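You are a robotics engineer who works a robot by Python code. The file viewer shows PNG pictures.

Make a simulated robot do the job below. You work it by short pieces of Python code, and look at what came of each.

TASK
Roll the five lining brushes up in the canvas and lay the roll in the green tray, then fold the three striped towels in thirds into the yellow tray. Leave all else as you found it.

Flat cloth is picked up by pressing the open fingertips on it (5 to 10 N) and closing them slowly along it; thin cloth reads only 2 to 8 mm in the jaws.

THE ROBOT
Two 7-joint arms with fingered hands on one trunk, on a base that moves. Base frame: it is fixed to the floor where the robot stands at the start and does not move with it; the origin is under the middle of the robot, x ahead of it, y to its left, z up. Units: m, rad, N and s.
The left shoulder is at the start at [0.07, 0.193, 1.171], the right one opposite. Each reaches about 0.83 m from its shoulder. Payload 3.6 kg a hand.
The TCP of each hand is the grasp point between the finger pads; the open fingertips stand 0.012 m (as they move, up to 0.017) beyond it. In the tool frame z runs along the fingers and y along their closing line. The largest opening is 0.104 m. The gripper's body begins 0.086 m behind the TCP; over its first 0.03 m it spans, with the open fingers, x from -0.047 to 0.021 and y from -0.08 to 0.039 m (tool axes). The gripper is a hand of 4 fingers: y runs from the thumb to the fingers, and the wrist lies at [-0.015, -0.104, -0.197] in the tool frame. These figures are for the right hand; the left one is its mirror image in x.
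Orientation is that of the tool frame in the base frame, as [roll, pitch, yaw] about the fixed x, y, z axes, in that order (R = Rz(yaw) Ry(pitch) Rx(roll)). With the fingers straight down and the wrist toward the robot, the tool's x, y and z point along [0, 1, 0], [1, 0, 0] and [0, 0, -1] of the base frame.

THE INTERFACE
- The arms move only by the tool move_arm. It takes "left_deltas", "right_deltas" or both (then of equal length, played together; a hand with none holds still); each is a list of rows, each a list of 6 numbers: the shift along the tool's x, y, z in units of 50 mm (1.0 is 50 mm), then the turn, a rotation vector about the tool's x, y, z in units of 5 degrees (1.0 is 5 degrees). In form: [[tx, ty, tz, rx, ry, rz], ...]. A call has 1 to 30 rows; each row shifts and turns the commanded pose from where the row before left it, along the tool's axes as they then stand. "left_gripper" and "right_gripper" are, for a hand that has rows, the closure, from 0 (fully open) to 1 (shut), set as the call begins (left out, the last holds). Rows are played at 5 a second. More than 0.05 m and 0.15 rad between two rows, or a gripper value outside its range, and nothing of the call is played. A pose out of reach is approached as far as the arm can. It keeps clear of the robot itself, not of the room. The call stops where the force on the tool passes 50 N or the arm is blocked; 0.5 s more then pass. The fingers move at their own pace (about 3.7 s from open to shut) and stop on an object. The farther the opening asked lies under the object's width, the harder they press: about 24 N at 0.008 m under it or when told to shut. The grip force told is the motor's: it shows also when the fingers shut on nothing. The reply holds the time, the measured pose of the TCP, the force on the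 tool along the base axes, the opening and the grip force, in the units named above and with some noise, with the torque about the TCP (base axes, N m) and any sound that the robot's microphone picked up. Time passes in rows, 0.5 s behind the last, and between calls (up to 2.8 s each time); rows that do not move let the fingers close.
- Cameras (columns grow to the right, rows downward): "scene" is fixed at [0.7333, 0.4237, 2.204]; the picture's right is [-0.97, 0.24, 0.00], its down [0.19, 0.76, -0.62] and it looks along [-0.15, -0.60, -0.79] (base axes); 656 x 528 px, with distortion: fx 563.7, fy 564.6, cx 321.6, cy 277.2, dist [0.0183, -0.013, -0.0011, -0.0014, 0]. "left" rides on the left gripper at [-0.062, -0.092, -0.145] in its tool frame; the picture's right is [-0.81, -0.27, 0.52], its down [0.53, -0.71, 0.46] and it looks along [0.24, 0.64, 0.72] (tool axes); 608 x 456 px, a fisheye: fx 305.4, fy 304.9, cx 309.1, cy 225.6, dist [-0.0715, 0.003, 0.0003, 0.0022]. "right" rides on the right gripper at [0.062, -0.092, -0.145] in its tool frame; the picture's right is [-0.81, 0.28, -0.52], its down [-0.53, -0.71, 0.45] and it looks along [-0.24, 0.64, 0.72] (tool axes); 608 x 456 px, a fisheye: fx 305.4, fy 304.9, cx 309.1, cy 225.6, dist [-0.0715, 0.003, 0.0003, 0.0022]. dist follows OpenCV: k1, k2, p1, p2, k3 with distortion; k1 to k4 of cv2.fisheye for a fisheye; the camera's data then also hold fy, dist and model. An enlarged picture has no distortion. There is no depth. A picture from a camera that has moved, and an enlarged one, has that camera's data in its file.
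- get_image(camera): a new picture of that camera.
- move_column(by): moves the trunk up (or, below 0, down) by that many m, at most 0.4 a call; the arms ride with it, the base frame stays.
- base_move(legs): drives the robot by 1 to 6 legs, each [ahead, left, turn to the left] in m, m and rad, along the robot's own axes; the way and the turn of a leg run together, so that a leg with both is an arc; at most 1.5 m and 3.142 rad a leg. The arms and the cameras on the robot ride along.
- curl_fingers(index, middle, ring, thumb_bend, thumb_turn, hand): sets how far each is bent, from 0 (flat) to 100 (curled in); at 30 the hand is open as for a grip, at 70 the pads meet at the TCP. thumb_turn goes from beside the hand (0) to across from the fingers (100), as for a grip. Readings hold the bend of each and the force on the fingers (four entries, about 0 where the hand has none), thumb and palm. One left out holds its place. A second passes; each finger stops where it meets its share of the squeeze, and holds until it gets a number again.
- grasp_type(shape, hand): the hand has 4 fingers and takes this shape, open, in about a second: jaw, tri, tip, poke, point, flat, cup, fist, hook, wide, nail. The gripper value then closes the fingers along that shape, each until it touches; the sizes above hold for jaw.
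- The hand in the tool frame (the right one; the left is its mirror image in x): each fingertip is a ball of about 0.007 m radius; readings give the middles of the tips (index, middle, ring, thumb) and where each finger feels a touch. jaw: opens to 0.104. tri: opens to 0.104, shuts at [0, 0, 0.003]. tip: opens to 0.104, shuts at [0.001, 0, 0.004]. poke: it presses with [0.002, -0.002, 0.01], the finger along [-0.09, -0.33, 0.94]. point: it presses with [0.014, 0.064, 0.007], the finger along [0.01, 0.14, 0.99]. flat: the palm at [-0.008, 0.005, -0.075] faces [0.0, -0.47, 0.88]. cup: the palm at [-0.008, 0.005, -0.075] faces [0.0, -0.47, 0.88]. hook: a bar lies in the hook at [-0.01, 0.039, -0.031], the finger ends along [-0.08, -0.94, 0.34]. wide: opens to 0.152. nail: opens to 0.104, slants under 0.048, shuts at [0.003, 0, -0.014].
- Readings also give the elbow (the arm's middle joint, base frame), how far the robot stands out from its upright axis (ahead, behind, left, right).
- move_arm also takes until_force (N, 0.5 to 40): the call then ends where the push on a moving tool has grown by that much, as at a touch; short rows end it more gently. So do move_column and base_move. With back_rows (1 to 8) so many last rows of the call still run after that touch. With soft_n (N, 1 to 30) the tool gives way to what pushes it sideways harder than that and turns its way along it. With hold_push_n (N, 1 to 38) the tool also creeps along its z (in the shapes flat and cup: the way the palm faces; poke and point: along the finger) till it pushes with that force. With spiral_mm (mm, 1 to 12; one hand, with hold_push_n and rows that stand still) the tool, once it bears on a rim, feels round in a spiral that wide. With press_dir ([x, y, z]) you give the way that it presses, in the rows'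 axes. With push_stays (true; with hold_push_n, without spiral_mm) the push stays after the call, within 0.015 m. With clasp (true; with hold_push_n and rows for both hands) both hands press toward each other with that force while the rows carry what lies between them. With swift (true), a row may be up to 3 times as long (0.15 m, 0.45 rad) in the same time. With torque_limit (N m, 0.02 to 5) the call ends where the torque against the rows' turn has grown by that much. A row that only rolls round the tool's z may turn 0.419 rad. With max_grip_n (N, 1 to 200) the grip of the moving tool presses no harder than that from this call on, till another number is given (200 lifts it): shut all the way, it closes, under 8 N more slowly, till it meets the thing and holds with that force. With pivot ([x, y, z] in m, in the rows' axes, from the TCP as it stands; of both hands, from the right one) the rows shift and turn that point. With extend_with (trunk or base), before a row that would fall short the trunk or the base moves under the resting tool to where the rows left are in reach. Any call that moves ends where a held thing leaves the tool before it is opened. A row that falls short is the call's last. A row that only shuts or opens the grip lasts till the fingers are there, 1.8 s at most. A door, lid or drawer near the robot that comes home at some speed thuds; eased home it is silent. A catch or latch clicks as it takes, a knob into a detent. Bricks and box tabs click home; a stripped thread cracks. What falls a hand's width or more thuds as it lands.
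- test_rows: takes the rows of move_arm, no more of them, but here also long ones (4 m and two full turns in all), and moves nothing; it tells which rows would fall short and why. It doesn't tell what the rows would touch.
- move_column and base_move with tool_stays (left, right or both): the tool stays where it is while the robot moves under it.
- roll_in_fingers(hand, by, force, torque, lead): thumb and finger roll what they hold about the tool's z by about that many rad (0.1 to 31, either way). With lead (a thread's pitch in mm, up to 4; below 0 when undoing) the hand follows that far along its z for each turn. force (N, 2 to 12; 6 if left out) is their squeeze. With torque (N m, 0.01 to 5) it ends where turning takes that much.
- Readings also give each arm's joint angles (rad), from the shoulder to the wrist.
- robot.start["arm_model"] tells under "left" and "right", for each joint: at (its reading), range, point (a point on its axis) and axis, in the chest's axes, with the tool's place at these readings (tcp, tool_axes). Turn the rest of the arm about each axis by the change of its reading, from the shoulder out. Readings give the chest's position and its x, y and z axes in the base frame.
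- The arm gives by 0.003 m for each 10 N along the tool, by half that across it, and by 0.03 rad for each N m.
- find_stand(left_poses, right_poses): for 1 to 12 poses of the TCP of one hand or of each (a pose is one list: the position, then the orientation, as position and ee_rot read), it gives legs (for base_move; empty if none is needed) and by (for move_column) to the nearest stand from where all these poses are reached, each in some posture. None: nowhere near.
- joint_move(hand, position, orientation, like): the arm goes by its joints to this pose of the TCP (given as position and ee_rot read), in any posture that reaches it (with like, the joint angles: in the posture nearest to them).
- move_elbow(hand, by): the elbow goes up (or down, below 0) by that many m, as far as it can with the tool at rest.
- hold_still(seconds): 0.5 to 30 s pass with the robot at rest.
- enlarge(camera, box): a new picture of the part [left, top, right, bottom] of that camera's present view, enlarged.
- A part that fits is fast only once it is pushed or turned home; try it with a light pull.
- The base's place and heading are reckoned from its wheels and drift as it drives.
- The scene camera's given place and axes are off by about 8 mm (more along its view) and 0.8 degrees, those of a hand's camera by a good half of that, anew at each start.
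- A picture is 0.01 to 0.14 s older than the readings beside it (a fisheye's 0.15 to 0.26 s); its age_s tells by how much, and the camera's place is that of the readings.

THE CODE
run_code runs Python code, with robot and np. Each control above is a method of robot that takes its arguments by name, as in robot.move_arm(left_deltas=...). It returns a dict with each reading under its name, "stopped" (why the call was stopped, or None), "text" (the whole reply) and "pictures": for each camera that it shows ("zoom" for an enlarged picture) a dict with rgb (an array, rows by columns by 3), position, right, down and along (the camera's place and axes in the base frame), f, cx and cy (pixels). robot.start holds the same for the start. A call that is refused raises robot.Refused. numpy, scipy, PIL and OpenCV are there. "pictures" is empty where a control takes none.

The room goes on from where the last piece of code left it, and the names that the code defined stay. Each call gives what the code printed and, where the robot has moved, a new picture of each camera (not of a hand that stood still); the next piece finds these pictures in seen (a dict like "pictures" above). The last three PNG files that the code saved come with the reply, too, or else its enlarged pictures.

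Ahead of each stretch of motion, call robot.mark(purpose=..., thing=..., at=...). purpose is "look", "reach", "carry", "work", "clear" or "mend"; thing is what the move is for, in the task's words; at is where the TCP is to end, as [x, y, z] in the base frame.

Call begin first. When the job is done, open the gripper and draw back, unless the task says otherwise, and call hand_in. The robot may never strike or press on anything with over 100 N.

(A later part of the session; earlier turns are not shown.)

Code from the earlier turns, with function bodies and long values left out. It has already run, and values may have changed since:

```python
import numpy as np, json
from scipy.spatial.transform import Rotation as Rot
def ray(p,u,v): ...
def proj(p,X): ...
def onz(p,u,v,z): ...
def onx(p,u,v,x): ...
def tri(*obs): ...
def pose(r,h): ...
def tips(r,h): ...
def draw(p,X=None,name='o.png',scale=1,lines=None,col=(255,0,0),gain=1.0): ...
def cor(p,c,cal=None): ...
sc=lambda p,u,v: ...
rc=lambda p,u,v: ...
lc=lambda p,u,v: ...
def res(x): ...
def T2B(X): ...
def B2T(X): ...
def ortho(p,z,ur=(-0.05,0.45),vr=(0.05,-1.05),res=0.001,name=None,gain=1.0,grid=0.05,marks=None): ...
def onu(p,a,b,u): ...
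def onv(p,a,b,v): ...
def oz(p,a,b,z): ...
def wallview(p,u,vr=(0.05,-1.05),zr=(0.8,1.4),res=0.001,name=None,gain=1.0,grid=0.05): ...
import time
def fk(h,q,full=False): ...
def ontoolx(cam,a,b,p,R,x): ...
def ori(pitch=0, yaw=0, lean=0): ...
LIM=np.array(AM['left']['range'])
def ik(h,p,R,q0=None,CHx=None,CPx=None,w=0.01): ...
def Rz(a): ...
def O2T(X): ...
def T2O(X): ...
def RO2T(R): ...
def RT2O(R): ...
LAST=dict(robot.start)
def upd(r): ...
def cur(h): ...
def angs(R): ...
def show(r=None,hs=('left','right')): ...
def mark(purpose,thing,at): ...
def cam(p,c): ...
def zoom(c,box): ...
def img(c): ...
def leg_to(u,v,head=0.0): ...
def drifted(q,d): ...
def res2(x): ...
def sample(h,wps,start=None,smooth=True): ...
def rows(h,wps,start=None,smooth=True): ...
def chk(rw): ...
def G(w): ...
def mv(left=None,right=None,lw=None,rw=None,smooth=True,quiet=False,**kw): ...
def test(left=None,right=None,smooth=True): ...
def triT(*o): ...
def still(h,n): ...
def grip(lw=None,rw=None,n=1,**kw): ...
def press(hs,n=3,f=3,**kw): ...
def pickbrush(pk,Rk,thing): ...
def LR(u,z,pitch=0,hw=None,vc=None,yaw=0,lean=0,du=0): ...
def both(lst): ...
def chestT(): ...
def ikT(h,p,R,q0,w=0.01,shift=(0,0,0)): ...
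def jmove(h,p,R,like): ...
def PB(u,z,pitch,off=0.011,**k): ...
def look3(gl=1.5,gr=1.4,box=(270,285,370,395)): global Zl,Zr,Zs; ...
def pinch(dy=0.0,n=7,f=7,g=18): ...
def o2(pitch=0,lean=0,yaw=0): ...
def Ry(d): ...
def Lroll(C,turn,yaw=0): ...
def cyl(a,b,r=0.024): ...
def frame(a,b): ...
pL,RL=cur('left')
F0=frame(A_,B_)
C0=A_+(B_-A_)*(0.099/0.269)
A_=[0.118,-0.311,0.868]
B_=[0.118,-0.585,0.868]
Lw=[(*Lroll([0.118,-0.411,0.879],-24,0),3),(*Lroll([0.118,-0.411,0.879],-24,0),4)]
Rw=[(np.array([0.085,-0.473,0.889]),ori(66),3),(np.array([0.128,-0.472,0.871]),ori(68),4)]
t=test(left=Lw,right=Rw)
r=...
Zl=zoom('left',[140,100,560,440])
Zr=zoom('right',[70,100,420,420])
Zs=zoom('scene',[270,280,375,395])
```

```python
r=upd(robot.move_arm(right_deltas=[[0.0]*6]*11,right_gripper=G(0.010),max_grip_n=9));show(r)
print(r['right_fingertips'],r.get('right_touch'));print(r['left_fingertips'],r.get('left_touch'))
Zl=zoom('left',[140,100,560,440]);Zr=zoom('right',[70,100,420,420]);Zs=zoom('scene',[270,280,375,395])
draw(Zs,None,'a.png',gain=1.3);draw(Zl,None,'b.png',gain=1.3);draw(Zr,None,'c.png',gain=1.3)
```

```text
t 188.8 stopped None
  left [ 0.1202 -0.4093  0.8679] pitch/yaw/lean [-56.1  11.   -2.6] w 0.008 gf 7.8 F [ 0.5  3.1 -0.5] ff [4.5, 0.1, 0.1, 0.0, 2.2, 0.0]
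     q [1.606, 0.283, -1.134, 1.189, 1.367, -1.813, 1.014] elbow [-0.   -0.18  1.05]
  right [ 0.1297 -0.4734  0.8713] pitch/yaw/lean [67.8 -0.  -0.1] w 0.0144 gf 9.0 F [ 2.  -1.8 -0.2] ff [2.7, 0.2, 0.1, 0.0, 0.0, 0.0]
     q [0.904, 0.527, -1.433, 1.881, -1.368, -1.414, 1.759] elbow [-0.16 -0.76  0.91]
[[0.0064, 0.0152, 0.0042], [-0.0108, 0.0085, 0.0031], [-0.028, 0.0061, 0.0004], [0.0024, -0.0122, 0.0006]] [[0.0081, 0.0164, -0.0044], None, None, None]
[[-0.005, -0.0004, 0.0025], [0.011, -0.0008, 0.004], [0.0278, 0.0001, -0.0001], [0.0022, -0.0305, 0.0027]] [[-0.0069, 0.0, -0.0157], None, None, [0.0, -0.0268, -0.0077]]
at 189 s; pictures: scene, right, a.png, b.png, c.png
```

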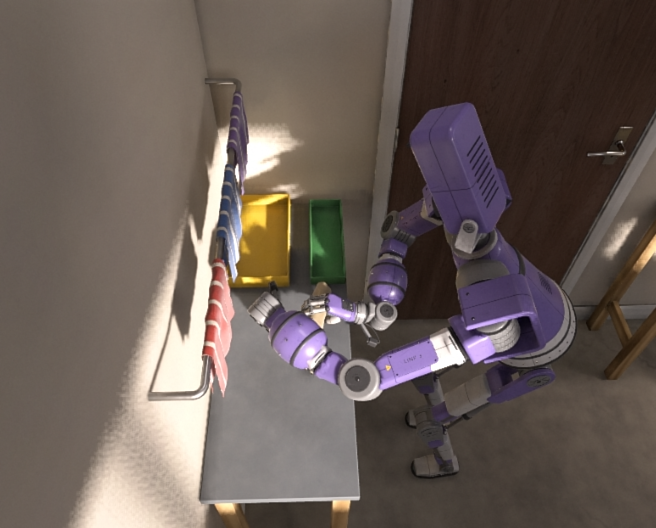

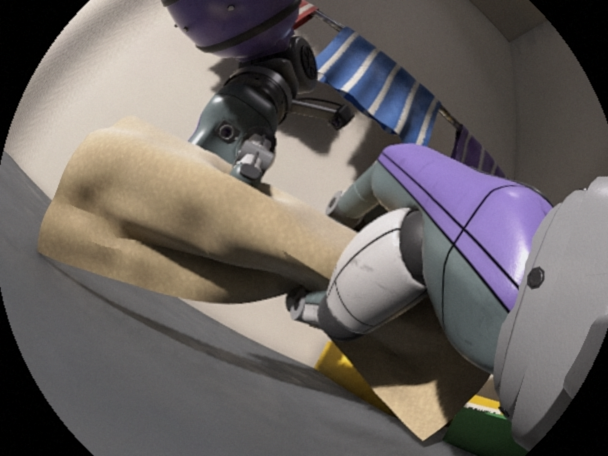

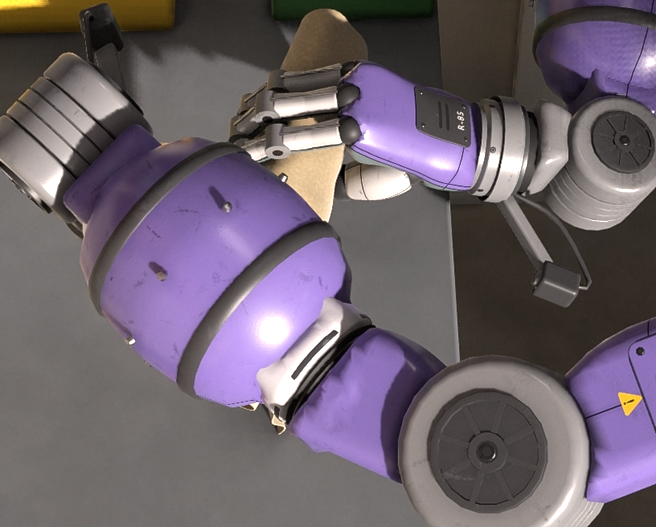

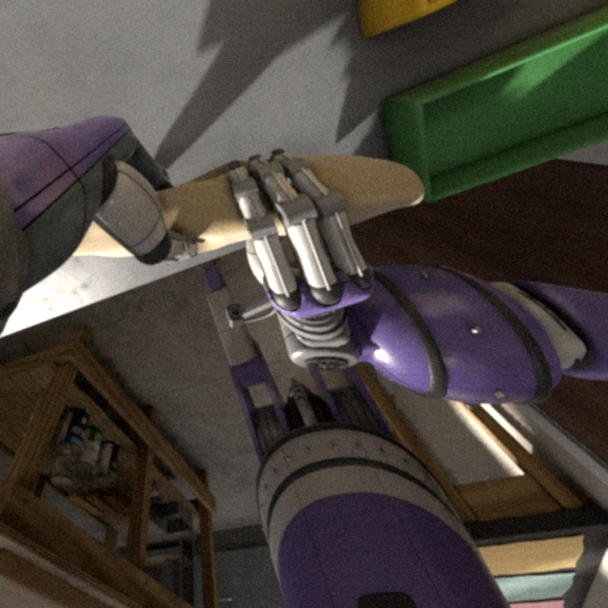

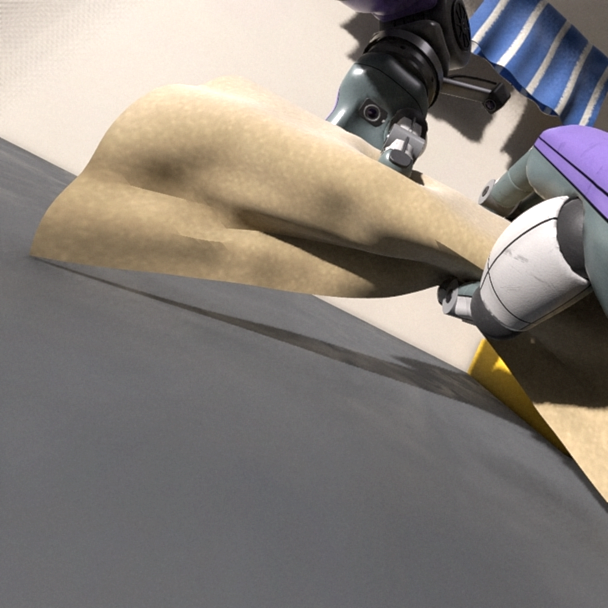

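```python
mark('clear','roll',[0.17,-0.33,0.93])
r=upd(robot.move_arm(left_deltas=[[0.0]*6]*8,left_gripper=G(0.062)));show(r)
print(r['right_fingertips'],r.get('right_touch'))
Zl=zoom('left',[140,100,560,440]);Zr=zoom('right',[30,70,420,420]);Zs=zoom('scene',[270,280,375,395])
draw(Zs,None,'a.png',gain=1.3);draw(Zl,None,'b.png',gain=1.3);draw(Zr,None,'c.png',gain=1.3)
```

```text
t 191.9 stopped None
  left [ 0.1212 -0.4102  0.8688] pitch/yaw/lean [-56.   10.9  -2.1] w 0.062 gf 0.2 F [ 3.1  1.2 -0.2] ff [0.1, 0.1, 0.0, 0.1, 0.1, 0.0]
     q [1.613, 0.276, -1.138, 1.18, 1.363, -1.819, 1.018] elbow [-0.   -0.18  1.05]
  right [ 0.1288 -0.4728  0.871 ] pitch/yaw/lean [67.7  0.2 -0.3] w 0.0044 gf 0.4 F [-0.1 -0.  -0.2] ff [0.0, 0.0, 0.0, 0.0, 0.0, 0.1]
     q [0.904, 0.529, -1.436, 1.883, -1.368, -1.41, 1.754] elbow [-0.16 -0.76  0.91]
[[0.0061, 0.0071, 0.0042], [-0.0105, 0.0045, 0.0032], [-0.0272, 0.0021, 0.0003], [0.0005, -0.0132, 0.0032]] None
at 192 s; pictures: scene, right, left, a.png, b.png, c.png
```

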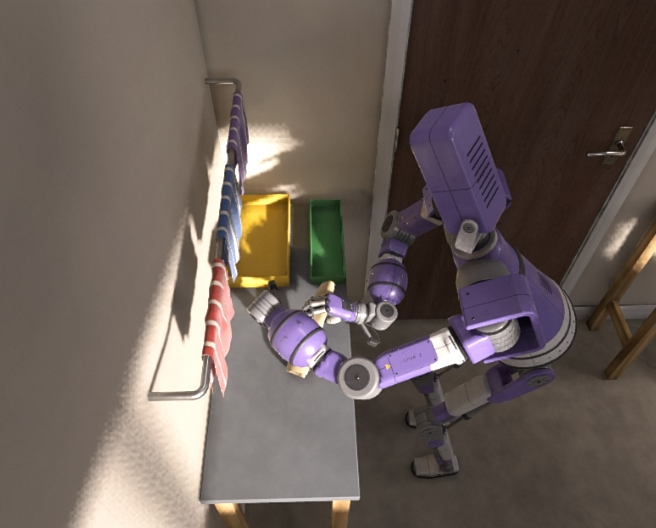

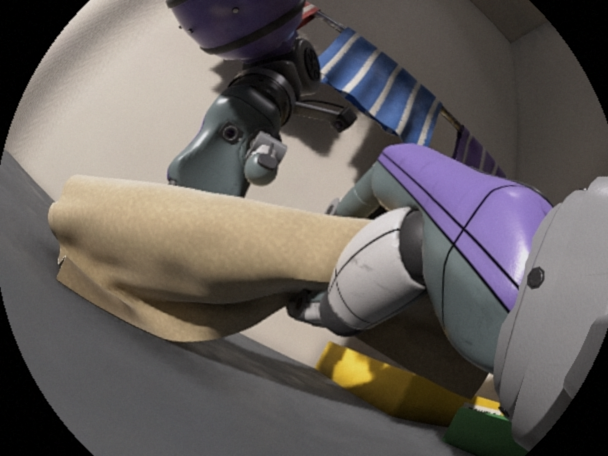

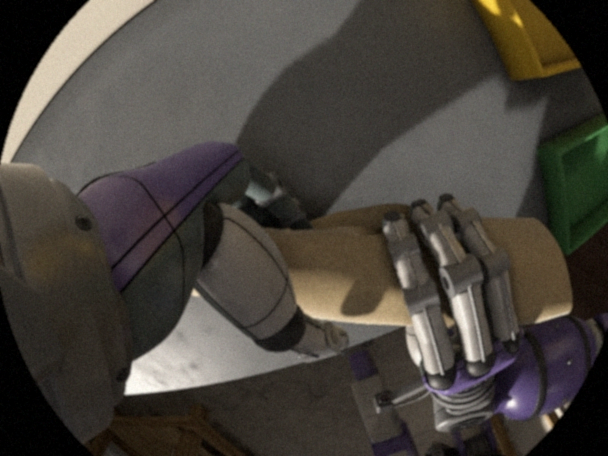

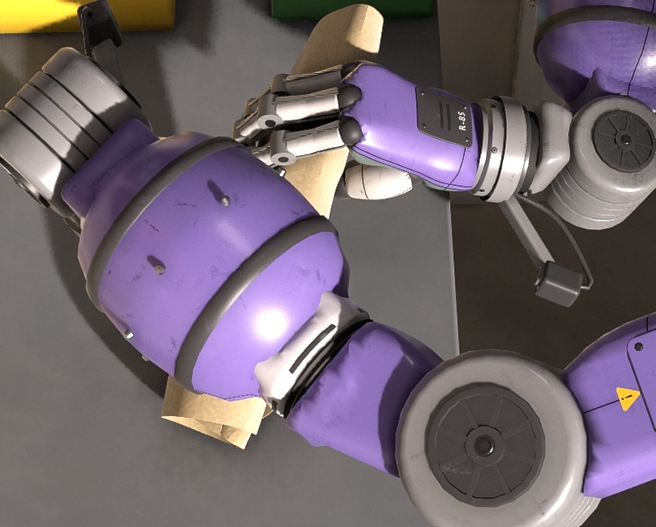

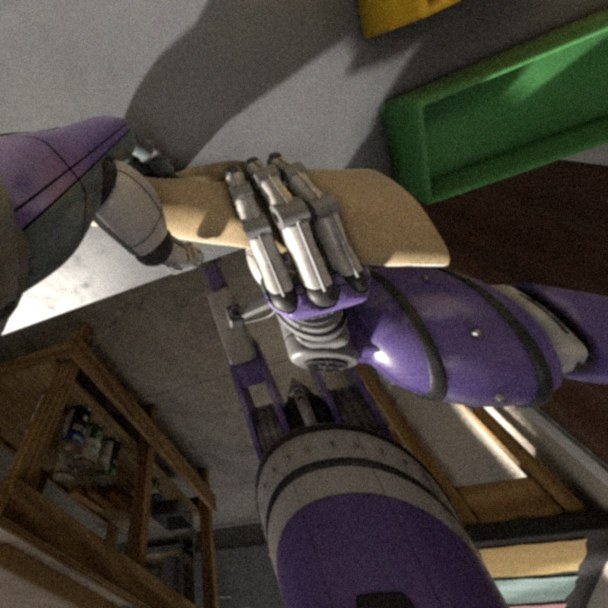

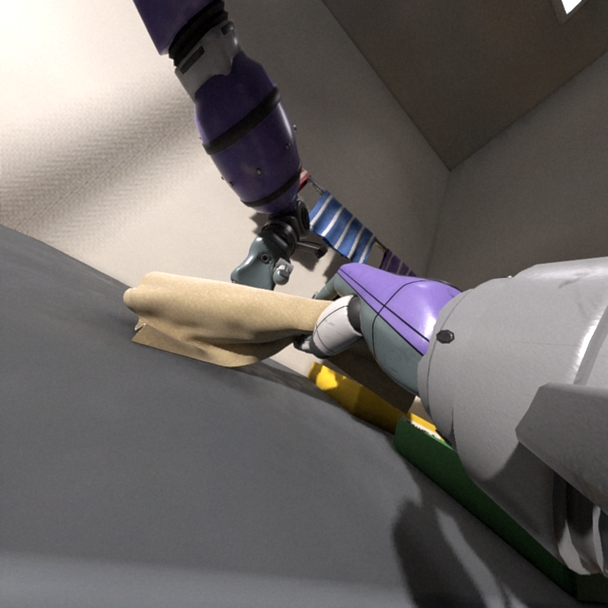

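```python
Zr=zoom('right',[35,150,330,360]);Zs=zoom('scene',[270,270,360,395]);Zl=zoom('left',[160,150,590,400])
print(O2T(tips(LAST,'left')));print(O2T(tips(LAST,'right')))
A_=[0.165,-0.335,0.835];B_=[0.068,-0.575,0.905]
draw(Zs,None,'a.png',gain=1.3,lines=cyl(A_,B_));draw(Zl,T2B(O2T(tips(LAST,'left'))),'b.png',gain=1.3,lines=cyl(A_,B_));draw(Zr,T2B(O2T(tips(LAST,'left'))),'c.png',gain=1.3,lines=cyl(A_,B_))
```

```text
[[ 0.1399 -0.4139  0.8353]
 [ 0.1373 -0.3972  0.8342]
 [ 0.1379 -0.3794  0.8355]
 [ 0.0972 -0.4136  0.8996]]
[[ 0.1354 -0.4666  0.8759]
 [ 0.1335 -0.4833  0.874 ]
 [ 0.13   -0.5     0.873 ]
 [ 0.1268 -0.4724  0.8576]]
at 192 s; pictures: a.png, b.png, c.png
```

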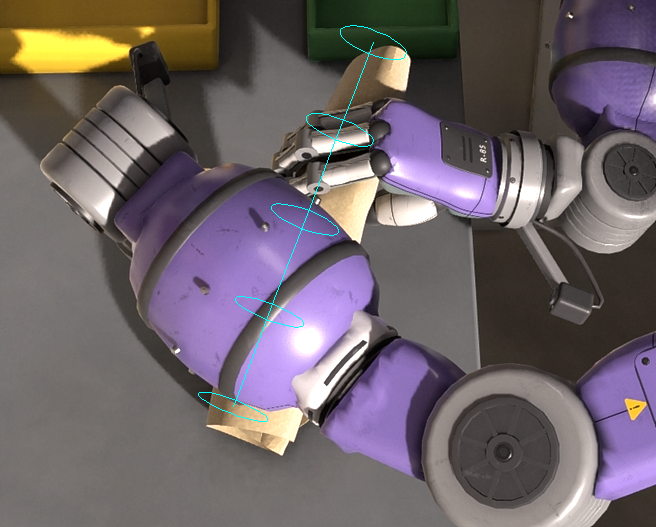

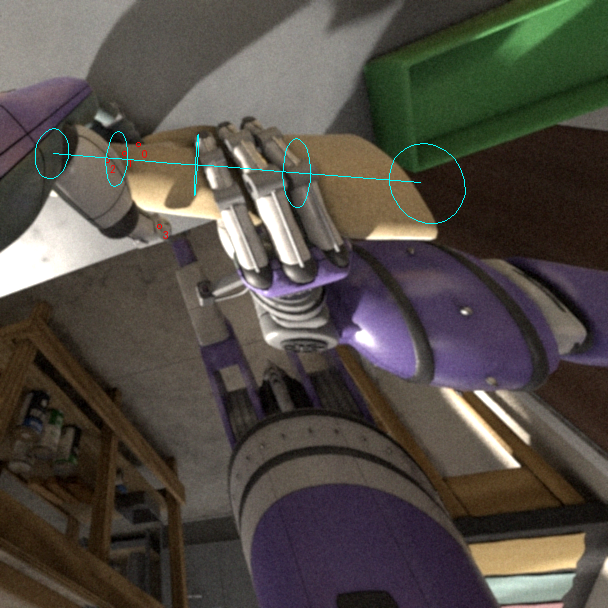

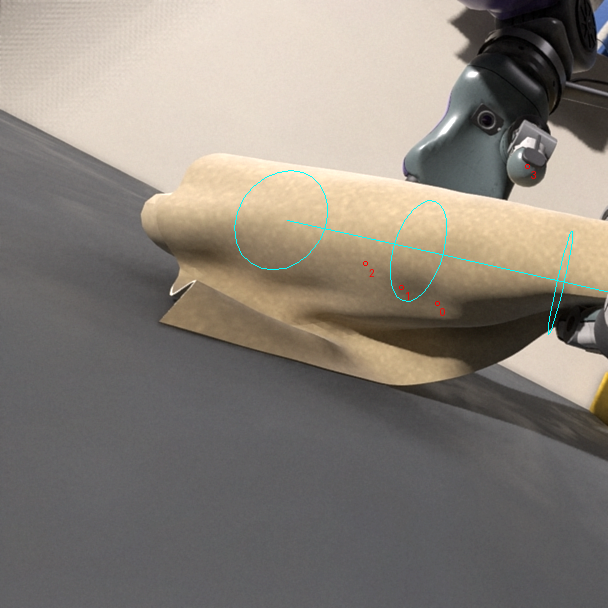

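```python
Lw=[(np.array([0.140,-0.408,0.870]),ori(-52,9,-2),3),(np.array([0.185,-0.395,0.886]),ori(-38,5),3),(np.array([0.19,-0.36,0.915]),ori(-18,0),4)]
Rw=[(np.array([0.129,-0.473,0.868]),ori(67),3),(np.array([0.131,-0.473,0.862]),ori(62),3),(np.array([0.136,-0.473,0.848]),ori(45),4)]
t=test(left=Lw,right=Rw)
if 'every row' in t['text']:
    mark('work','roll',[0.145,-0.473,0.82])
    r=mv(left=Lw,right=Rw,lw=0.09,rw=0.0,max_grip_n=10)
print(r['right_fingertips'],r.get('right_touch'))
Zl=zoom('left',[200,120,560,440]);Zr=zoom('right',[30,100,400,420]);Zs=zoom('scene',[260,275,365,395])
draw(Zs,None,'a.png',gain=1.3);draw(Zl,None,'b.png',gain=1.3);draw(Zr,None,'c.png',gain=1.3)
```

```text
L (10, 0.0207, 0.09)
R (10, 0.0044, 0.074)
every row is in reach
left fingertips at the last pose, as now bent (base frame): [[0.697, -0.366, 0.899], [0.701, -0.35, 0.899], [0.707, -0.334, 0.902], [0.627, -0.345, 0.924]]
right fingertips at the last pose, as now bent (base frame): [[0.598, -0.449, 0.851], [0.591, -0.465, 0.85], [0.585, -0.479, 0.849], [0.581, -0.451, 0.837]]
t 194.4 stopped None
  left [ 0.1895 -0.3595  0.9141] pitch/yaw/lean [-18.2   0.2  -0.4] w 0.0896 gf 0.0 F [ 0.7  0.6 -0.2] ff [0.0, 0.1, 0.1, 0.0, 0.1, 0.1]
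     q [1.698, 0.518, -1.201, 1.653, 0.993, -1.597, 1.012] elbow [-0.02 -0.11  1.08]
  right [ 0.1353 -0.4722  0.8483] pitch/yaw/lean [45.5  0.1 -0.1] w 0.004 gf 4.5 F [-0.3  0.3  0.4] ff [0.1, 0.0, 0.1, 0.1, 0.1, 0.0]
     q [0.932, 0.545, -1.328, 2.054, -0.864, -1.368, 1.492] elbow [-0.15 -0.77  0.92]
[[0.0058, 0.0063, 0.0031], [-0.0109, 0.0044, 0.0029], [-0.0268, 0.0006, 0.001], [0.0004, -0.0093, 0.0024]] None
at 195 s; pictures: scene, right, left, a.png, b.png, c.png
```

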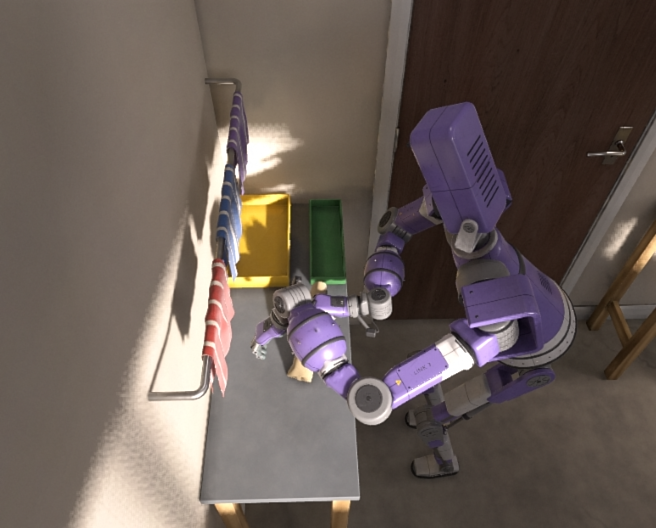

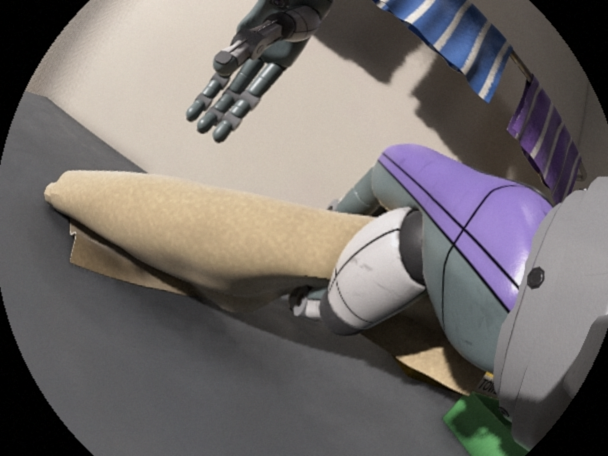

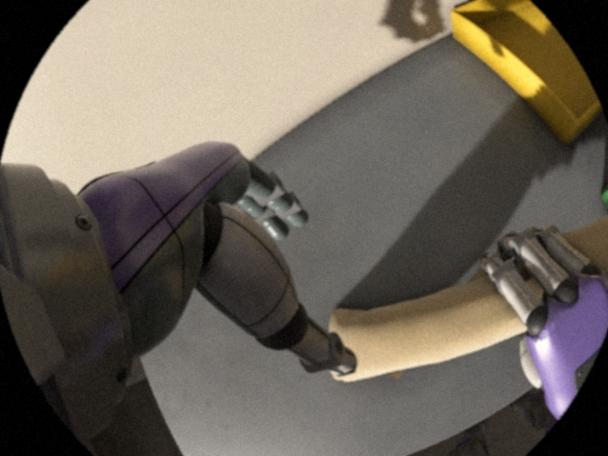

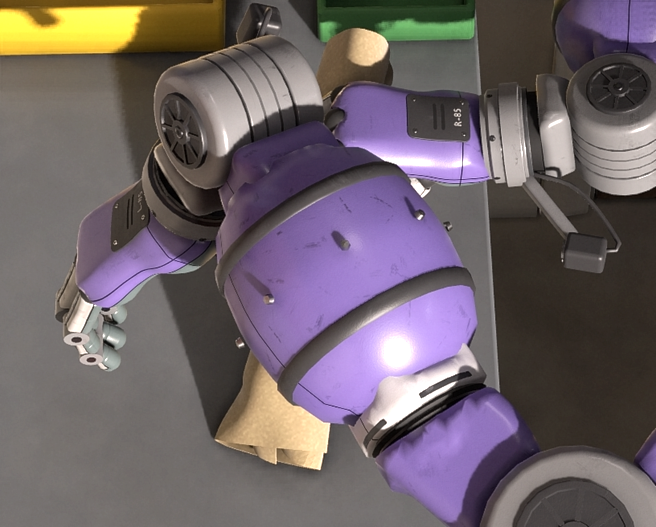

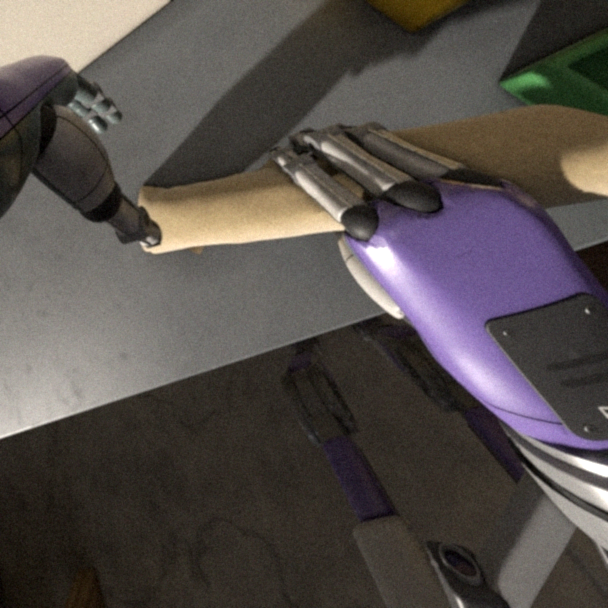

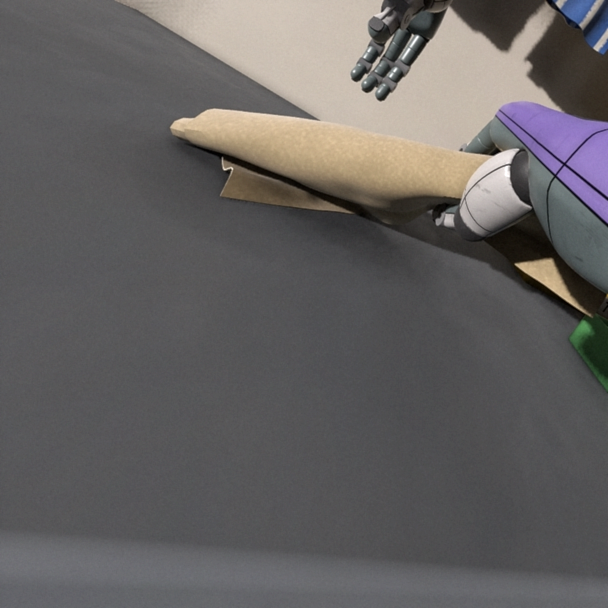

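```python
Lw=[(np.array([0.185,-0.315,0.915]),ori(-10,0),4),(np.array([0.17,-0.29,0.905]),ori(0,0),5)]
Rw=[(np.array([0.143,-0.473,0.828]),ori(25,4),4),(np.array([0.150,-0.473,0.817]),ori(-3,8),5)]
t=test(left=Lw,right=Rw)
if 'every row' in t['text']:
    r=mv(left=Lw,right=Rw)
print(r['right_fingertips'],r.get('right_touch'))
Zl=zoom('left',[280,120,580,400]);Zr=zoom('right',[60,100,400,420]);Zs=zoom('scene',[260,275,365,395])
draw(Zs,None,'a.png',gain=1.3);draw(Zl,None,'b.png',gain=1.3);draw(Zr,None,'c.png',gain=1.3)
```

```text
L (9, 0.0134, 0.036)
R (9, 0.0065, 0.099)
every row is in reach
left fingertips at the last pose, as now bent (base frame): [[0.71, -0.298, 0.902], [0.714, -0.282, 0.902], [0.718, -0.265, 0.906], [0.609, -0.27, 0.902]]
right fingertips at the last pose, as now bent (base frame): [[0.609, -0.451, 0.814], [0.605, -0.468, 0.814], [0.601, -0.483, 0.816], [0.592, -0.456, 0.816]]
t 196.7 stopped None
  left [ 0.1704 -0.2892  0.9053] pitch/yaw/lean [ 0.1 -0.   0.2] w 0.0896 gf 0.1 F [ 0.1  0.  -0.2] ff [0.0, 0.0, 0.0, 0.0, 0.0, 0.0]
     q [1.573, 0.852, -1.225, 2.061, 0.693, -1.412, 1.141] elbow [-0.08 -0.03  1.08]
  right [ 0.1505 -0.473   0.8166] pitch/yaw/lean [-3.2  7.9  0. ] w 0.0036 gf 4.5 F [-0.1 -0.1  0.1] ff [0.1, 0.0, 0.0, 0.0, 0.0, 0.1]
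     q [1.248, 0.492, -1.096, 1.897, 0.412, -1.47, 0.997] elbow [-0.07 -0.75  0.97]
[[0.0058, 0.0063, 0.0031], [-0.0109, 0.0044, 0.0029], [-0.0268, 0.0006, 0.001], [-0.001, -0.0087, 0.0017]] None
at 197 s; pictures: scene, right, left, a.png, b.png, c.png
```

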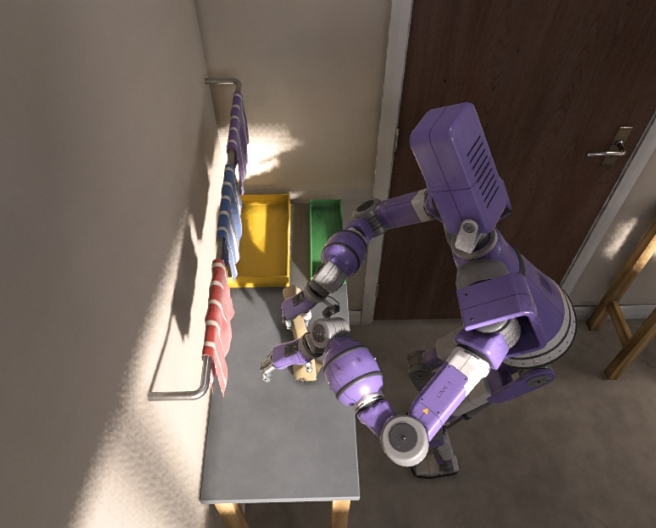

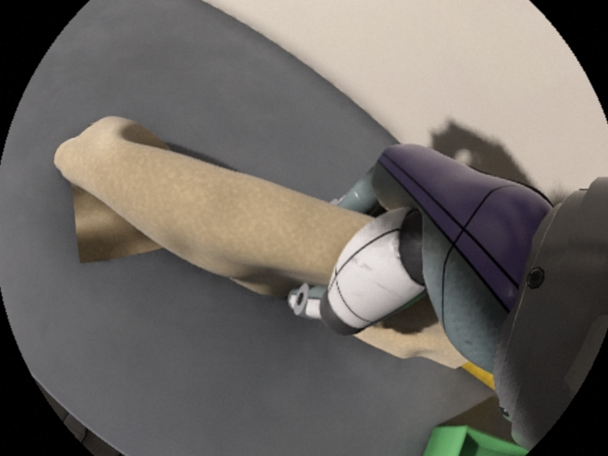

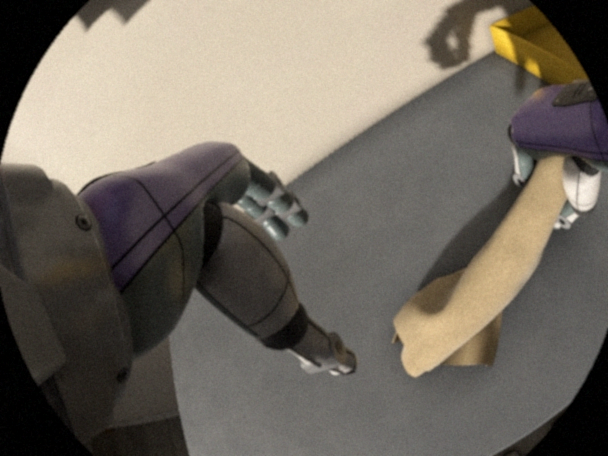

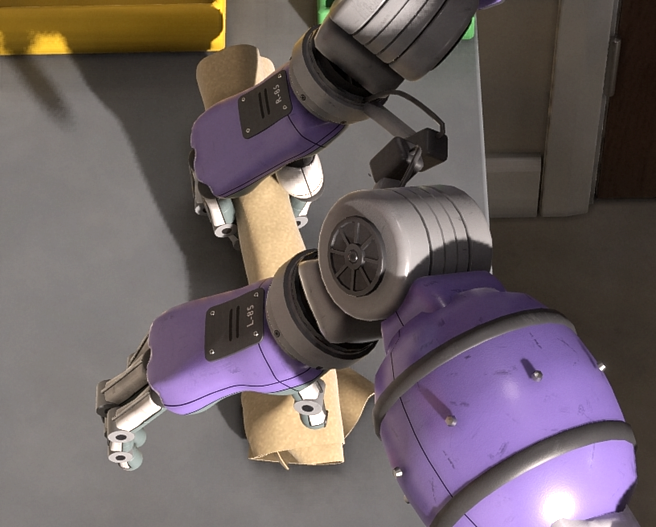

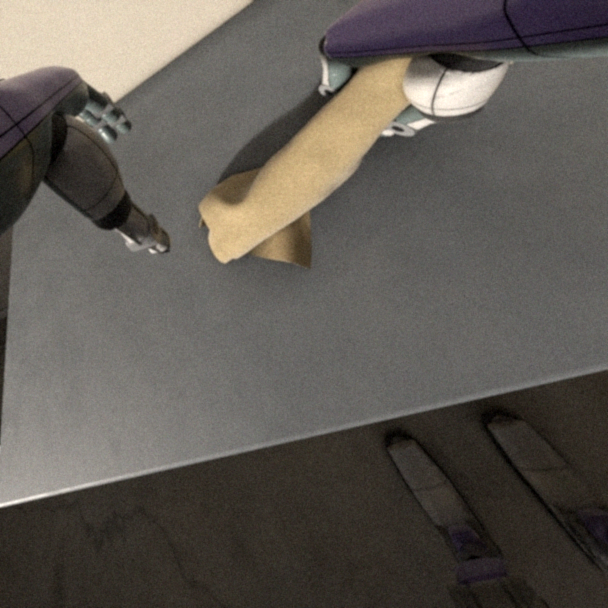

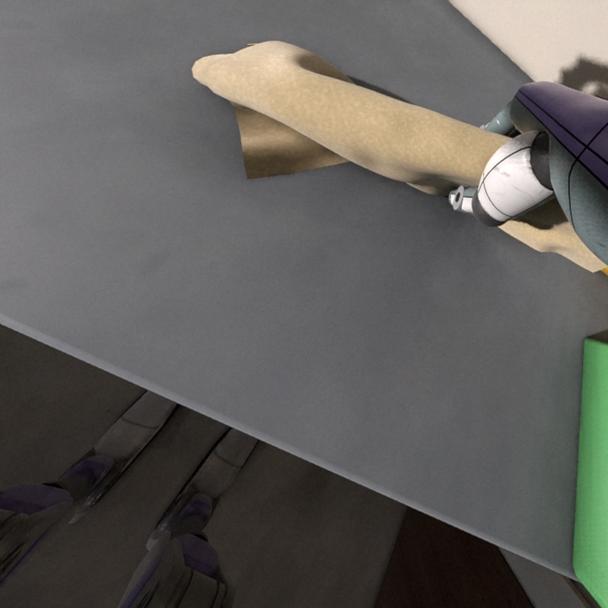

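```python
print('rear end pt',triT((Zr,193,68),(Zl,222,263),(Zs,343,463)))
print('front end pt',triT((Zr,255,44),(Zl,199,207),(Zs,250,458)))
print('tail corner',triT((Zr,246,178),(Zl,311,267)))
A_=[0.124,-0.318,0.828];B_=[0.165,-0.588,0.853]
draw(Zs,None,'a.png',gain=1.3,lines=cyl(A_,B_,0.019));draw(Zl,None,'b.png',gain=1.3,lines=cyl(A_,B_,0.019));draw(Zr,None,'c.png',gain=1.3,lines=cyl(A_,B_,0.019))
```

```text
rear end pt (array([ 0.1018, -0.3027,  0.8151]), [0.0012, 0.0017, 0.0009])
front end pt (array([ 0.1498, -0.3046,  0.8147]), [0.013, 0.0045, 0.0099])
tail corner (array([ 0.0757, -0.3632,  0.8055]), [0.0012, 0.0012])
at 197 s; pictures: a.png, b.png, c.png
```

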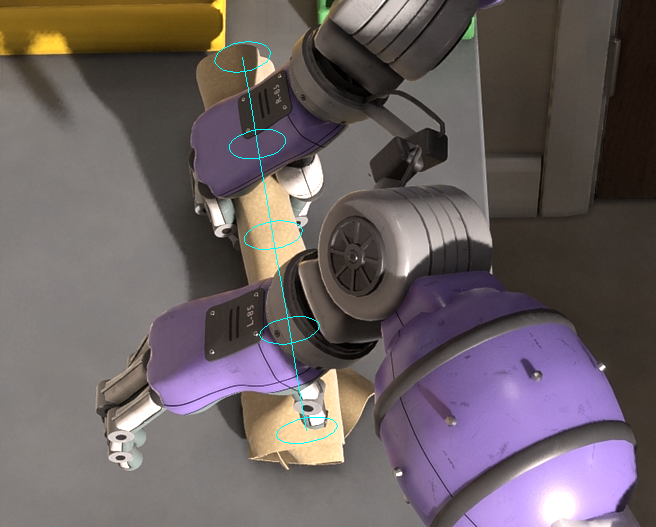

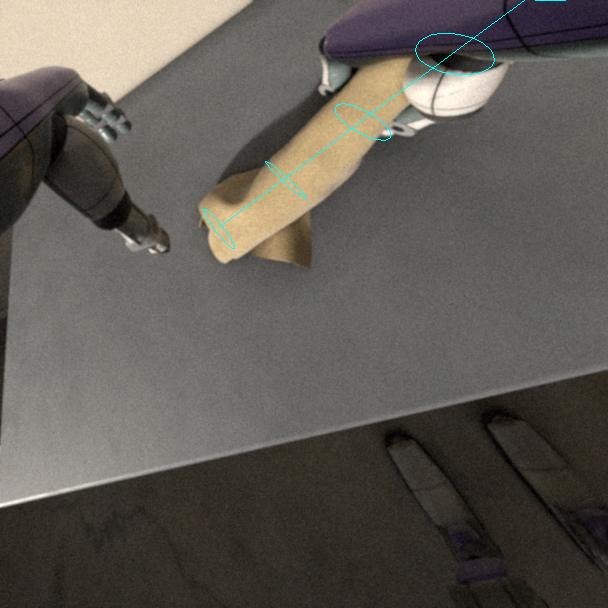

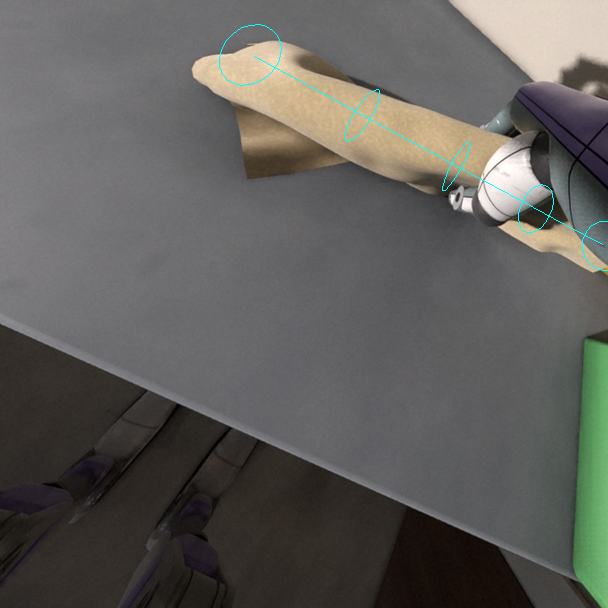

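```python
# analytic arm model (right arm; the left is its mirror image), scanning the elbow swivel
def Rx_(a): c,s_=np.cos(a),np.sin(a);return np.array([[1,0,0],[0,c,-s_],[0,s_,c]])
def Ry_(a): c,s_=np.cos(a),np.sin(a);return np.array([[c,0,s_],[0,1,0],[-s_,0,c]])
def Rz_(a): c,s_=np.cos(a),np.sin(a);return np.array([[c,-s_,0],[s_,c,0],[0,0,1]])
SH=np.array([0.02,-0.1926,0]);UA=np.array([0.0292,0,-0.312]);FA=np.array([-0.0292,0,-0.288])
T0=np.array([[0,1,0],[0.8,0,-0.6],[-0.6,0,-0.8]]).T;WT=np.array([-0.015,-0.104,-0.1975])
My=np.diag([1,-1,1.]);Mx=np.diag([-1,1,1.])
q4s=np.linspace(0.2,2.513,200);ds=np.array([np.linalg.norm(UA+Ry_(-a)@FA) for a in q4s])
CH0=Ry_(0.485)
def arm(h,p,R,st):
    Ac=Rz_(st[2])@CH0;cc=np.array([st[0],st[1],1.182+st[3]])+Rz_(st[2])@[0.052,0,0]
    pc=Ac.T@(np.array(p)-cc);Rc=Ac.T@R
    if h=='left': pc=My@pc;Rc=My@Rc@Mx
    w=pc+Rc@WT-SH;d=np.linalg.norm(w)
    if d>ds.max() or d<ds.min(): return [],d
    q4=np.interp(-d,-ds,q4s);w0=UA+Ry_(-q4)@FA
    Rb=Rot.align_vectors([w],[w0])[0].as_matrix()
    Rs=Rot.from_rotvec(np.linspace(-np.pi,np.pi,72,endpoint=False)[:,None]*w/d).as_matrix()@Rb
    e=-Rot.from_matrix(Rs).as_euler('YXZ')
    Rw=np.transpose(Rs@Ry_(-q4),(0,2,1))@(Rc@T0.T)
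    f=-Rot.from_matrix(Rw).as_euler('ZYZ')
    out=[]
    for k in range(72):
        a=f[k];b=np.array([a[0]+np.pi,-a[1],a[2]+np.pi]);b[[0,2]]=(b[[0,2]]+np.pi)%(2*np.pi)-np.pi
        el=SH+Rs[k]@UA
        if h=='left': el=My@el
        el=Ac@el+cc
        for g in (a,b):
            q=np.r_[e[k],q4,g];m=np.minimum(q-LIM[:,0],LIM[:,1]-q).min()
            out.append((m,q,el))
    return out,d
o,d=arm('right',*cur('right'),(-0.3535,-0.438,0,0));print(min(o,key=lambda t:np.abs(t[1]-LAST['right_joint angles']).sum())[1:],LAST['right_joint angles'])
def best(h,p,R,st):
    o,d=arm(h,p,R,st)
    o=[t for t in o if t[2][1]>-0.93 and (t[2][2]>0.93 or t[2][0]<-0.08) and t[2][2]<1.25+(p[2]>1.3)*0.3]
    if not o: return -1,None,None,d
    return (*max(o,key=lambda t:min(t[0],0.35)-0.01*abs(t[1][6])),d)
def pair(n,u,vc,z,pitch,hw=0.085,ll=0,lr=0):
    return [(n,'left',(u,vc+hw,z),o2(pitch,ll)),(n,'right',(u,vc-hw,z),o2(pitch,lr))]
KP=pair('gtray',0.058,-0.81,0.82,0,0.075,-12,0)+pair('gtray up',0.075,-0.81,0.88,0,0.075,-12,0)+pair('purple',0.29,-0.785,1.17,135)+pair('blue',0.29,-0.498,1.17,135)+pair('red',0.29,-0.21,1.17,135,lr=20)\
 +pair('lay0',0.31,-0.49,1.11,85)+pair('lay1',0.16,-0.49,0.96,65)+pair('lay2',0.02,-0.49,0.82,45)+pair('pinch',0.13,-0.49,0.81,0)+pair('lift',0.22,-0.55,1.07,25)+pair('y0',0.235,-0.815,1.07,25,ll=-10)+pair('y1',0.345,-0.815,0.92,25,ll=-10)+pair('y2',0.25,-0.815,0.82,25,ll=-10)
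res_=[]
t0=time.time()
for su in(-0.34,-0.31,-0.28,-0.25):
  for sv in(-0.47,-0.51,-0.55,-0.59):
    for hd in(0,-0.15):
      for dz in (0,-0.06,0.06):
        st=(su,sv,hd,dz);ms=[best(h,p,R,st)[0] for n,h,p,R in KP]
        res_.append((sum(min(m,0.12) for m in ms),min(ms),st,[KP[i][0]+KP[i][1][0] for i,m in enumerate(ms) if m<0.04]))
res_.sort(key=lambda t:-t[0])
for t_ in res_[:12]: print(round(t_[0],2),round(t_[1],2),t_[2],t_[3])
print(time.time()-t0)
```

```text
(array([ 1.2217,  0.4695, -1.0604,  1.8925,  0.3954, -1.4829,  0.9623]), array([-0.0786, -0.7491,  0.9676])) [1.248, 0.492, -1.096, 1.897, 0.412, -1.47, 0.997]
2.86 0.04 (-0.25, -0.47, -0.15, 0) []
2.0 -1 (-0.34, -0.59, -0.15, 0) ['redr']
1.99 -1 (-0.34, -0.55, -0.15, 0) ['redr']
1.96 -1 (-0.31, -0.55, -0.15, 0) ['redr']
1.95 -1 (-0.31, -0.59, 0, 0) ['redr']
1.94 -1 (-0.31, -0.59, -0.15, 0.06) ['redr']
1.94 -1 (-0.28, -0.51, 0, 0) ['purplel']
1.93 -1 (-0.31, -0.59, -0.15, 0) ['redr']
1.92 -1 (-0.31, -0.51, -0.15, 0) ['purplel', 'redr']
1.91 -1 (-0.28, -0.59, 0, 0.06) ['redr']
1.89 -1 (-0.28, -0.55, 0, 0) ['redr']
1.87 -1 (-0.28, -0.51, -0.15, 0) ['redr']
4.338458061218262
at 197 s; pictures: none, as the robot has not moved
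```

```python
KP=pair('gtray',0.058,-0.81,0.82,0,0.075,-10,10)+pair('gtray up',0.075,-0.81,0.87,0,0.075,-10,10)+pair('purple',0.29,-0.785,1.17,135,ll=-15)+pair('blue',0.29,-0.498,1.17,135)+pair('red',0.29,-0.21,1.17,135,lr=20)\
 +pair('pull',0.13,-0.498,1.42,95)+pair('pullP',0.13,-0.75,1.42,95)+pair('pullR',0.13,-0.25,1.42,95)+pair('down',0.23,-0.49,1.2,90)\
 +pair('lay0',0.31,-0.49,1.11,85)+pair('lay1',0.17,-0.49,0.96,65)+pair('lay2',0.03,-0.49,0.82,45)+pair('pinch',0.135,-0.49,0.81,0)+pair('lift0',0.2,-0.49,0.95,15)+pair('lift',0.235,-0.55,1.07,25)+pair('y0',0.235,-0.815,1.07,25,ll=-10)+pair('y1',0.345,-0.815,0.92,25,ll=-10)+pair('y2',0.25,-0.815,0.82,25,ll=-10)
res_=[]
for su in(-0.33,-0.31,-0.29,-0.27,-0.25):
  for sv in(-0.45,-0.47,-0.49,-0.51,-0.53):
    for hd in(0,-0.08,-0.16,-0.24):
      for dz in (-0.04,0,0.04):
        st=(su,sv,hd,dz);ms=[best(h,p,R,st)[0] for n,h,p,R in KP]
        res_.append((sum(min(m,0.15) if m>-1 else -0.3 for m in ms),min(ms),st,[KP[i][0]+KP[i][1][0] for i,m in enumerate(ms) if m<0.05]))
res_.sort(key=lambda t:-t[0])
for t_ in res_[:10]: print(round(t_[0],2),round(t_[1],2),t_[2],t_[3])
st=res_[0][2]
for n,h,p,R in KP:
    m,q,el,d=best(h,p,R,st);print(f'{n:9s}{h:6s} m {m:.2f} d {d:.3f}',None if q is None else q.round(2),None if el is None else el.round(2))
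```

```text
4.95 0.02 (-0.31, -0.51, 0, -0.04) ['redr']
4.89 0.04 (-0.31, -0.47, -0.08, -0.04) ['purplel']
4.82 -0.04 (-0.31, -0.45, -0.16, -0.04) ['redr']
4.8 0.02 (-0.29, -0.51, 0, -0.04) ['pulll', 'pullr']
4.77 -1 (-0.33, -0.53, 0, -0.04) ['redr']
4.77 -1 (-0.33, -0.51, -0.08, -0.04) ['redr']
4.76 -1 (-0.33, -0.47, -0.16, -0.04) ['redr']
4.73 0.03 (-0.29, -0.47, -0.08, -0.04) ['pulll', 'pullr']
4.71 -1 (-0.33, -0.53, -0.08, -0.04) ['redr']
4.7 -1 (-0.33, -0.49, -0.16, -0.04) ['redr', 'pulll']
gtray    left   m 0.21 d 0.434 [ 1.47 -0.19 -1.55  1.73  0.34 -1.77  1.77] [ 0.01 -0.41  0.97]
gtray    right  m 0.32 d 0.325 [ 0.15  0.56  0.65  2.2   0.98 -1.47 -0.01] [-0.3  -0.88  0.88]
gtray up left   m 0.20 d 0.431 [ 1.73 -0.2  -1.57  1.75 -2.55  1.74 -1.26] [ 0.04 -0.41  1.04]
gtray up right  m 0.30 d 0.321 [ 0.36  0.58  0.66  2.21  0.97 -1.69  0.03] [-0.25 -0.89  0.88]
purple   left   m 0.11 d 0.593 [ 1.72 -0.29 -1.59  0.56  1.29  1.56 -0.72] [ 0.03 -0.44  1.04]
purple   right  m 0.73 d 0.529 [ 1.11  0.6  -0.29  1.2   0.67  1.28 -0.02] [-0.06 -0.87  0.94]
blue     left   m 0.71 d 0.503 [ 1.27  0.34 -0.83  1.36  0.85  1.3  -0.69] [-0.01 -0.24  0.93]
blue     right  m 0.67 d 0.507 [ 1.31  0.31 -0.91  1.34  0.89  1.33 -0.75] [-0.   -0.77  0.94]
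red      left   m 0.66 d 0.538 [ 1.16  0.69 -0.41  1.13  0.79  1.35 -0.01] [-0.07 -0.13  0.95]
red      right  m 0.02 d 0.600 [ 1.72 -0.39 -1.54  0.39  1.19  1.52 -0.58] [ 0.02 -0.56  1.04]
pull     left   m 0.07 d 0.260 [ 1.62 -0.2  -0.26  2.45 -0.33 -1.31  0.  ] [ 0.05 -0.39  1.03]
pull     right  m 0.10 d 0.268 [ 1.61 -0.25 -0.33  2.42 -0.42 -1.29  0.03] [ 0.04 -0.62  1.03]
pullP    left   m 0.24 d 0.414 [ 2.31 -0.16 -1.2   1.82 -0.51 -1.76  1.05] [ 0.05 -0.39  1.22]
pullP    right  m 0.17 d 0.288 [ 1.57  0.37  0.43  2.34  0.57 -1.22 -0.02] [ 0.03 -0.83  1.02]
pullR    left   m 0.21 d 0.298 [ 1.53  0.46  0.46  2.3   0.64 -1.16 -0.  ] [ 0.01 -0.17  1.02]
pullR    right  m 0.21 d 0.431 [ 2.4  -0.19 -1.27  1.75 -0.44 -1.78  1.14] [ 0.04 -0.62  1.24]
down     left   m 0.16 d 0.285 [ 0.79 -0.21 -0.18  2.36 -0.23 -0.46 -0.06] [-0.12 -0.39  0.85]
down     right  m 0.21 d 0.297 [ 0.81 -0.18 -0.35  2.31 -0.61 -0.49  0.27] [-0.12 -0.64  0.85]
lay0     left   m 0.36 d 0.369 [ 0.8  -0.04 -0.21  2.02 -0.78 -0.28  0.67] [-0.12 -0.34  0.85]
lay0     right  m 0.39 d 0.378 [ 0.84 -0.01 -0.37  1.98 -1.09 -0.41  0.97] [-0.11 -0.69  0.85]
lay1     left   m 0.11 d 0.272 [ 0.13 -0.21 -0.2   2.4  -0.2  -0.28 -0.09] [-0.32 -0.39  0.84]
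lay1     right  m 0.16 d 0.285 [ 0.14 -0.21 -0.35  2.35 -0.7  -0.3   0.31] [-0.32 -0.63  0.84]
lay2     left   m 0.08 d 0.263 [-0.46 -0.22 -0.21  2.44  0.09 -0.09 -0.39] [-0.47 -0.39  0.93]
lay2     right  m 0.13 d 0.277 [-0.46 -0.26 -0.35  2.38 -1.02 -0.07  0.6 ] [-0.47 -0.61  0.94]
pinch    left   m 0.25 d 0.307 [ 0.55 -0.1  -0.22  2.27 -0.2  -1.71  0.1 ] [-0.19 -0.35  0.83]
pinch    right  m 0.29 d 0.319 [ 2.21  0.52 -2.21  2.22 -2.5   1.24 -1.12] [ 0.04 -0.84  1.16]
lift0    left   m 0.21 d 0.298 [ 1.23  0.55 -0.71  2.3   0.3  -1.8   0.9 ] [-0.04 -0.17  0.94]
lift0    right  m 0.26 d 0.310 [ 2.52  0.56 -2.14  2.26 -2.41  1.27 -1.2 ] [ 0.02 -0.85  1.24]
lift     left   m 0.35 d 0.334 [ 2.52  0.59 -1.81  2.16 -2.33  1.42 -1.44] [ 0.01 -0.17  1.25]
lift     right  m 0.26 d 0.311 [ 1.65  0.7  -0.82  2.26  0.53 -1.73  1.02] [-0.   -0.89  1.05]
y0       left   m 0.26 d 0.476 [ 2.29 -0.15 -1.58  1.52 -2.43  1.49 -1.4 ] [ 0.06 -0.39  1.2 ]
y0       right  m 0.40 d 0.373 [ 1.07  0.7   0.32  2.    0.76 -1.61  0.06] [-0.09 -0.91  0.95]
y1       left   m 0.17 d 0.554 [ 1.86 -0.23 -1.58  1.    0.32 -1.11  1.58] [ 0.05 -0.42  1.08]
y1       right  m 0.94 d 0.466 [ 1.    0.66  0.02  1.57  0.66 -1.01 -0.02] [-0.09 -0.89  0.93]
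y2       left   m 0.23 d 0.515 [ 1.5  -0.17 -1.53  1.29 -0.08 -1.32  1.65] [ 0.02 -0.4   0.97]
y2       right  m 0.71 d 0.418 [ 0.49  0.67  0.18  1.81  0.68 -0.79  0.02] [-0.21 -0.9   0.89]
at 197 s; pictures: none, as the robot has not moved
```

```python
KP=pair('gtray',0.058,-0.81,0.82,0,0.075,-10,10)+pair('purple',0.29,-0.785,1.17,135,ll=-10)+pair('blue',0.29,-0.498,1.17,135)\
 +pair('pull',0.15,-0.498,1.45,90)+pair('pullP',0.15,-0.72,1.45,90)+pair('down',0.25,-0.49,1.2,80)\
 +pair('lay0',0.31,-0.49,1.11,80)+pair('lay1',0.17,-0.49,0.96,55)+pair('lay2',0.04,-0.49,0.82,35)+pair('pinch',0.145,-0.49,0.81,0)+pair('lift',0.235,-0.55,1.07,25)+pair('y0',0.235,-0.815,1.07,25)+pair('y1',0.345,-0.815,0.92,25)+pair('y2',0.25,-0.815,0.82,25)
res_=[]
for su in(-0.38,-0.36,-0.34,-0.32,-0.30):
  for sv in(-0.47,-0.50,-0.53,-0.56,-0.59):
    for hd in(0,-0.1,-0.2,-0.3):
      for dz in (-0.04,0,0.04):
        st=(su,sv,hd,dz);ms=[best(h,p,R,st)[0] for n,h,p,R in KP]
        res_.append((sum(min(m,0.2) if m>-1 else -0.4 for m in ms),min(ms),st,[KP[i][0]+KP[i][1][0] for i,m in enumerate(ms) if m<0.1]))
res_.sort(key=lambda t:-t[0])
for t_ in res_[:14]: print(round(t_[0],2),round(t_[1],2),t_[2],t_[3])
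for sv in(-0.47,-0.50,-0.53): print([(round(t_[0],2),round(t_[1],2),t_[2],t_[3]) for t_ in res_ if t_[2][1]==sv][:2])
```

```text
5.37 0.12 (-0.34, -0.59, 0, 0) []
5.29 0.09 (-0.34, -0.56, -0.1, 0) ['pulll', 'lay2l']
5.29 0.09 (-0.34, -0.59, -0.1, 0) ['pulll', 'lay2l']
5.27 0.02 (-0.36, -0.59, 0, -0.04) ['lay2l']
5.21 0.0 (-0.32, -0.59, 0, 0.04) ['pulll', 'pullPr']
5.17 0.09 (-0.32, -0.59, 0, 0) ['pulll', 'lay2l']
5.16 0.09 (-0.32, -0.56, 0, 0) ['pulll', 'lay2l']
5.14 0.06 (-0.32, -0.53, -0.1, 0) ['pulll', 'lay1l', 'lay2l']
5.14 0.06 (-0.34, -0.53, -0.2, 0) ['pulll', 'lay1l', 'lay2l']
5.06 0.04 (-0.32, -0.56, -0.1, 0) ['pulll', 'lay1l', 'lay2l']
5.04 0.05 (-0.34, -0.56, -0.2, 0) ['pulll', 'lay1l', 'lay2l']
5.03 0.03 (-0.32, -0.5, -0.2, 0) ['pulll', 'downl', 'lay1l', 'lay2l']
5.03 0.04 (-0.32, -0.59, -0.1, 0) ['pulll', 'lay1l', 'lay2l']
4.95 -1 (-0.36, -0.59, 0, 0) ['purplel']
[(np.float64(4.94), np.float64(0.02), (-0.3, -0.47, -0.2, 0), ['pulll', 'downl', 'lay1l']), (np.float64(4.53), -1, (-0.34, -0.47, -0.3, 0), ['purpler', 'pulll', 'lay1l'])]
[(np.float64(5.03), np.float64(0.03), (-0.32, -0.5, -0.2, 0), ['pulll', 'downl', 'lay1l', 'lay2l']), (np.float64(4.86), np.float64(0.04), (-0.3, -0.5, -0.1, 0), ['pulll', 'downl', 'lay1l', 'lay2l'])]
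[(np.float64(5.14), np.float64(0.06), (-0.32, -0.53, -0.1, 0), ['pulll', 'lay1l', 'lay2l']), (np.float64(5.14), np.float64(0.06), (-0.34, -0.53, -0.2, 0), ['pulll', 'lay1l', 'lay2l'])]
at 197 s; pictures: none, as the robot has not moved
```

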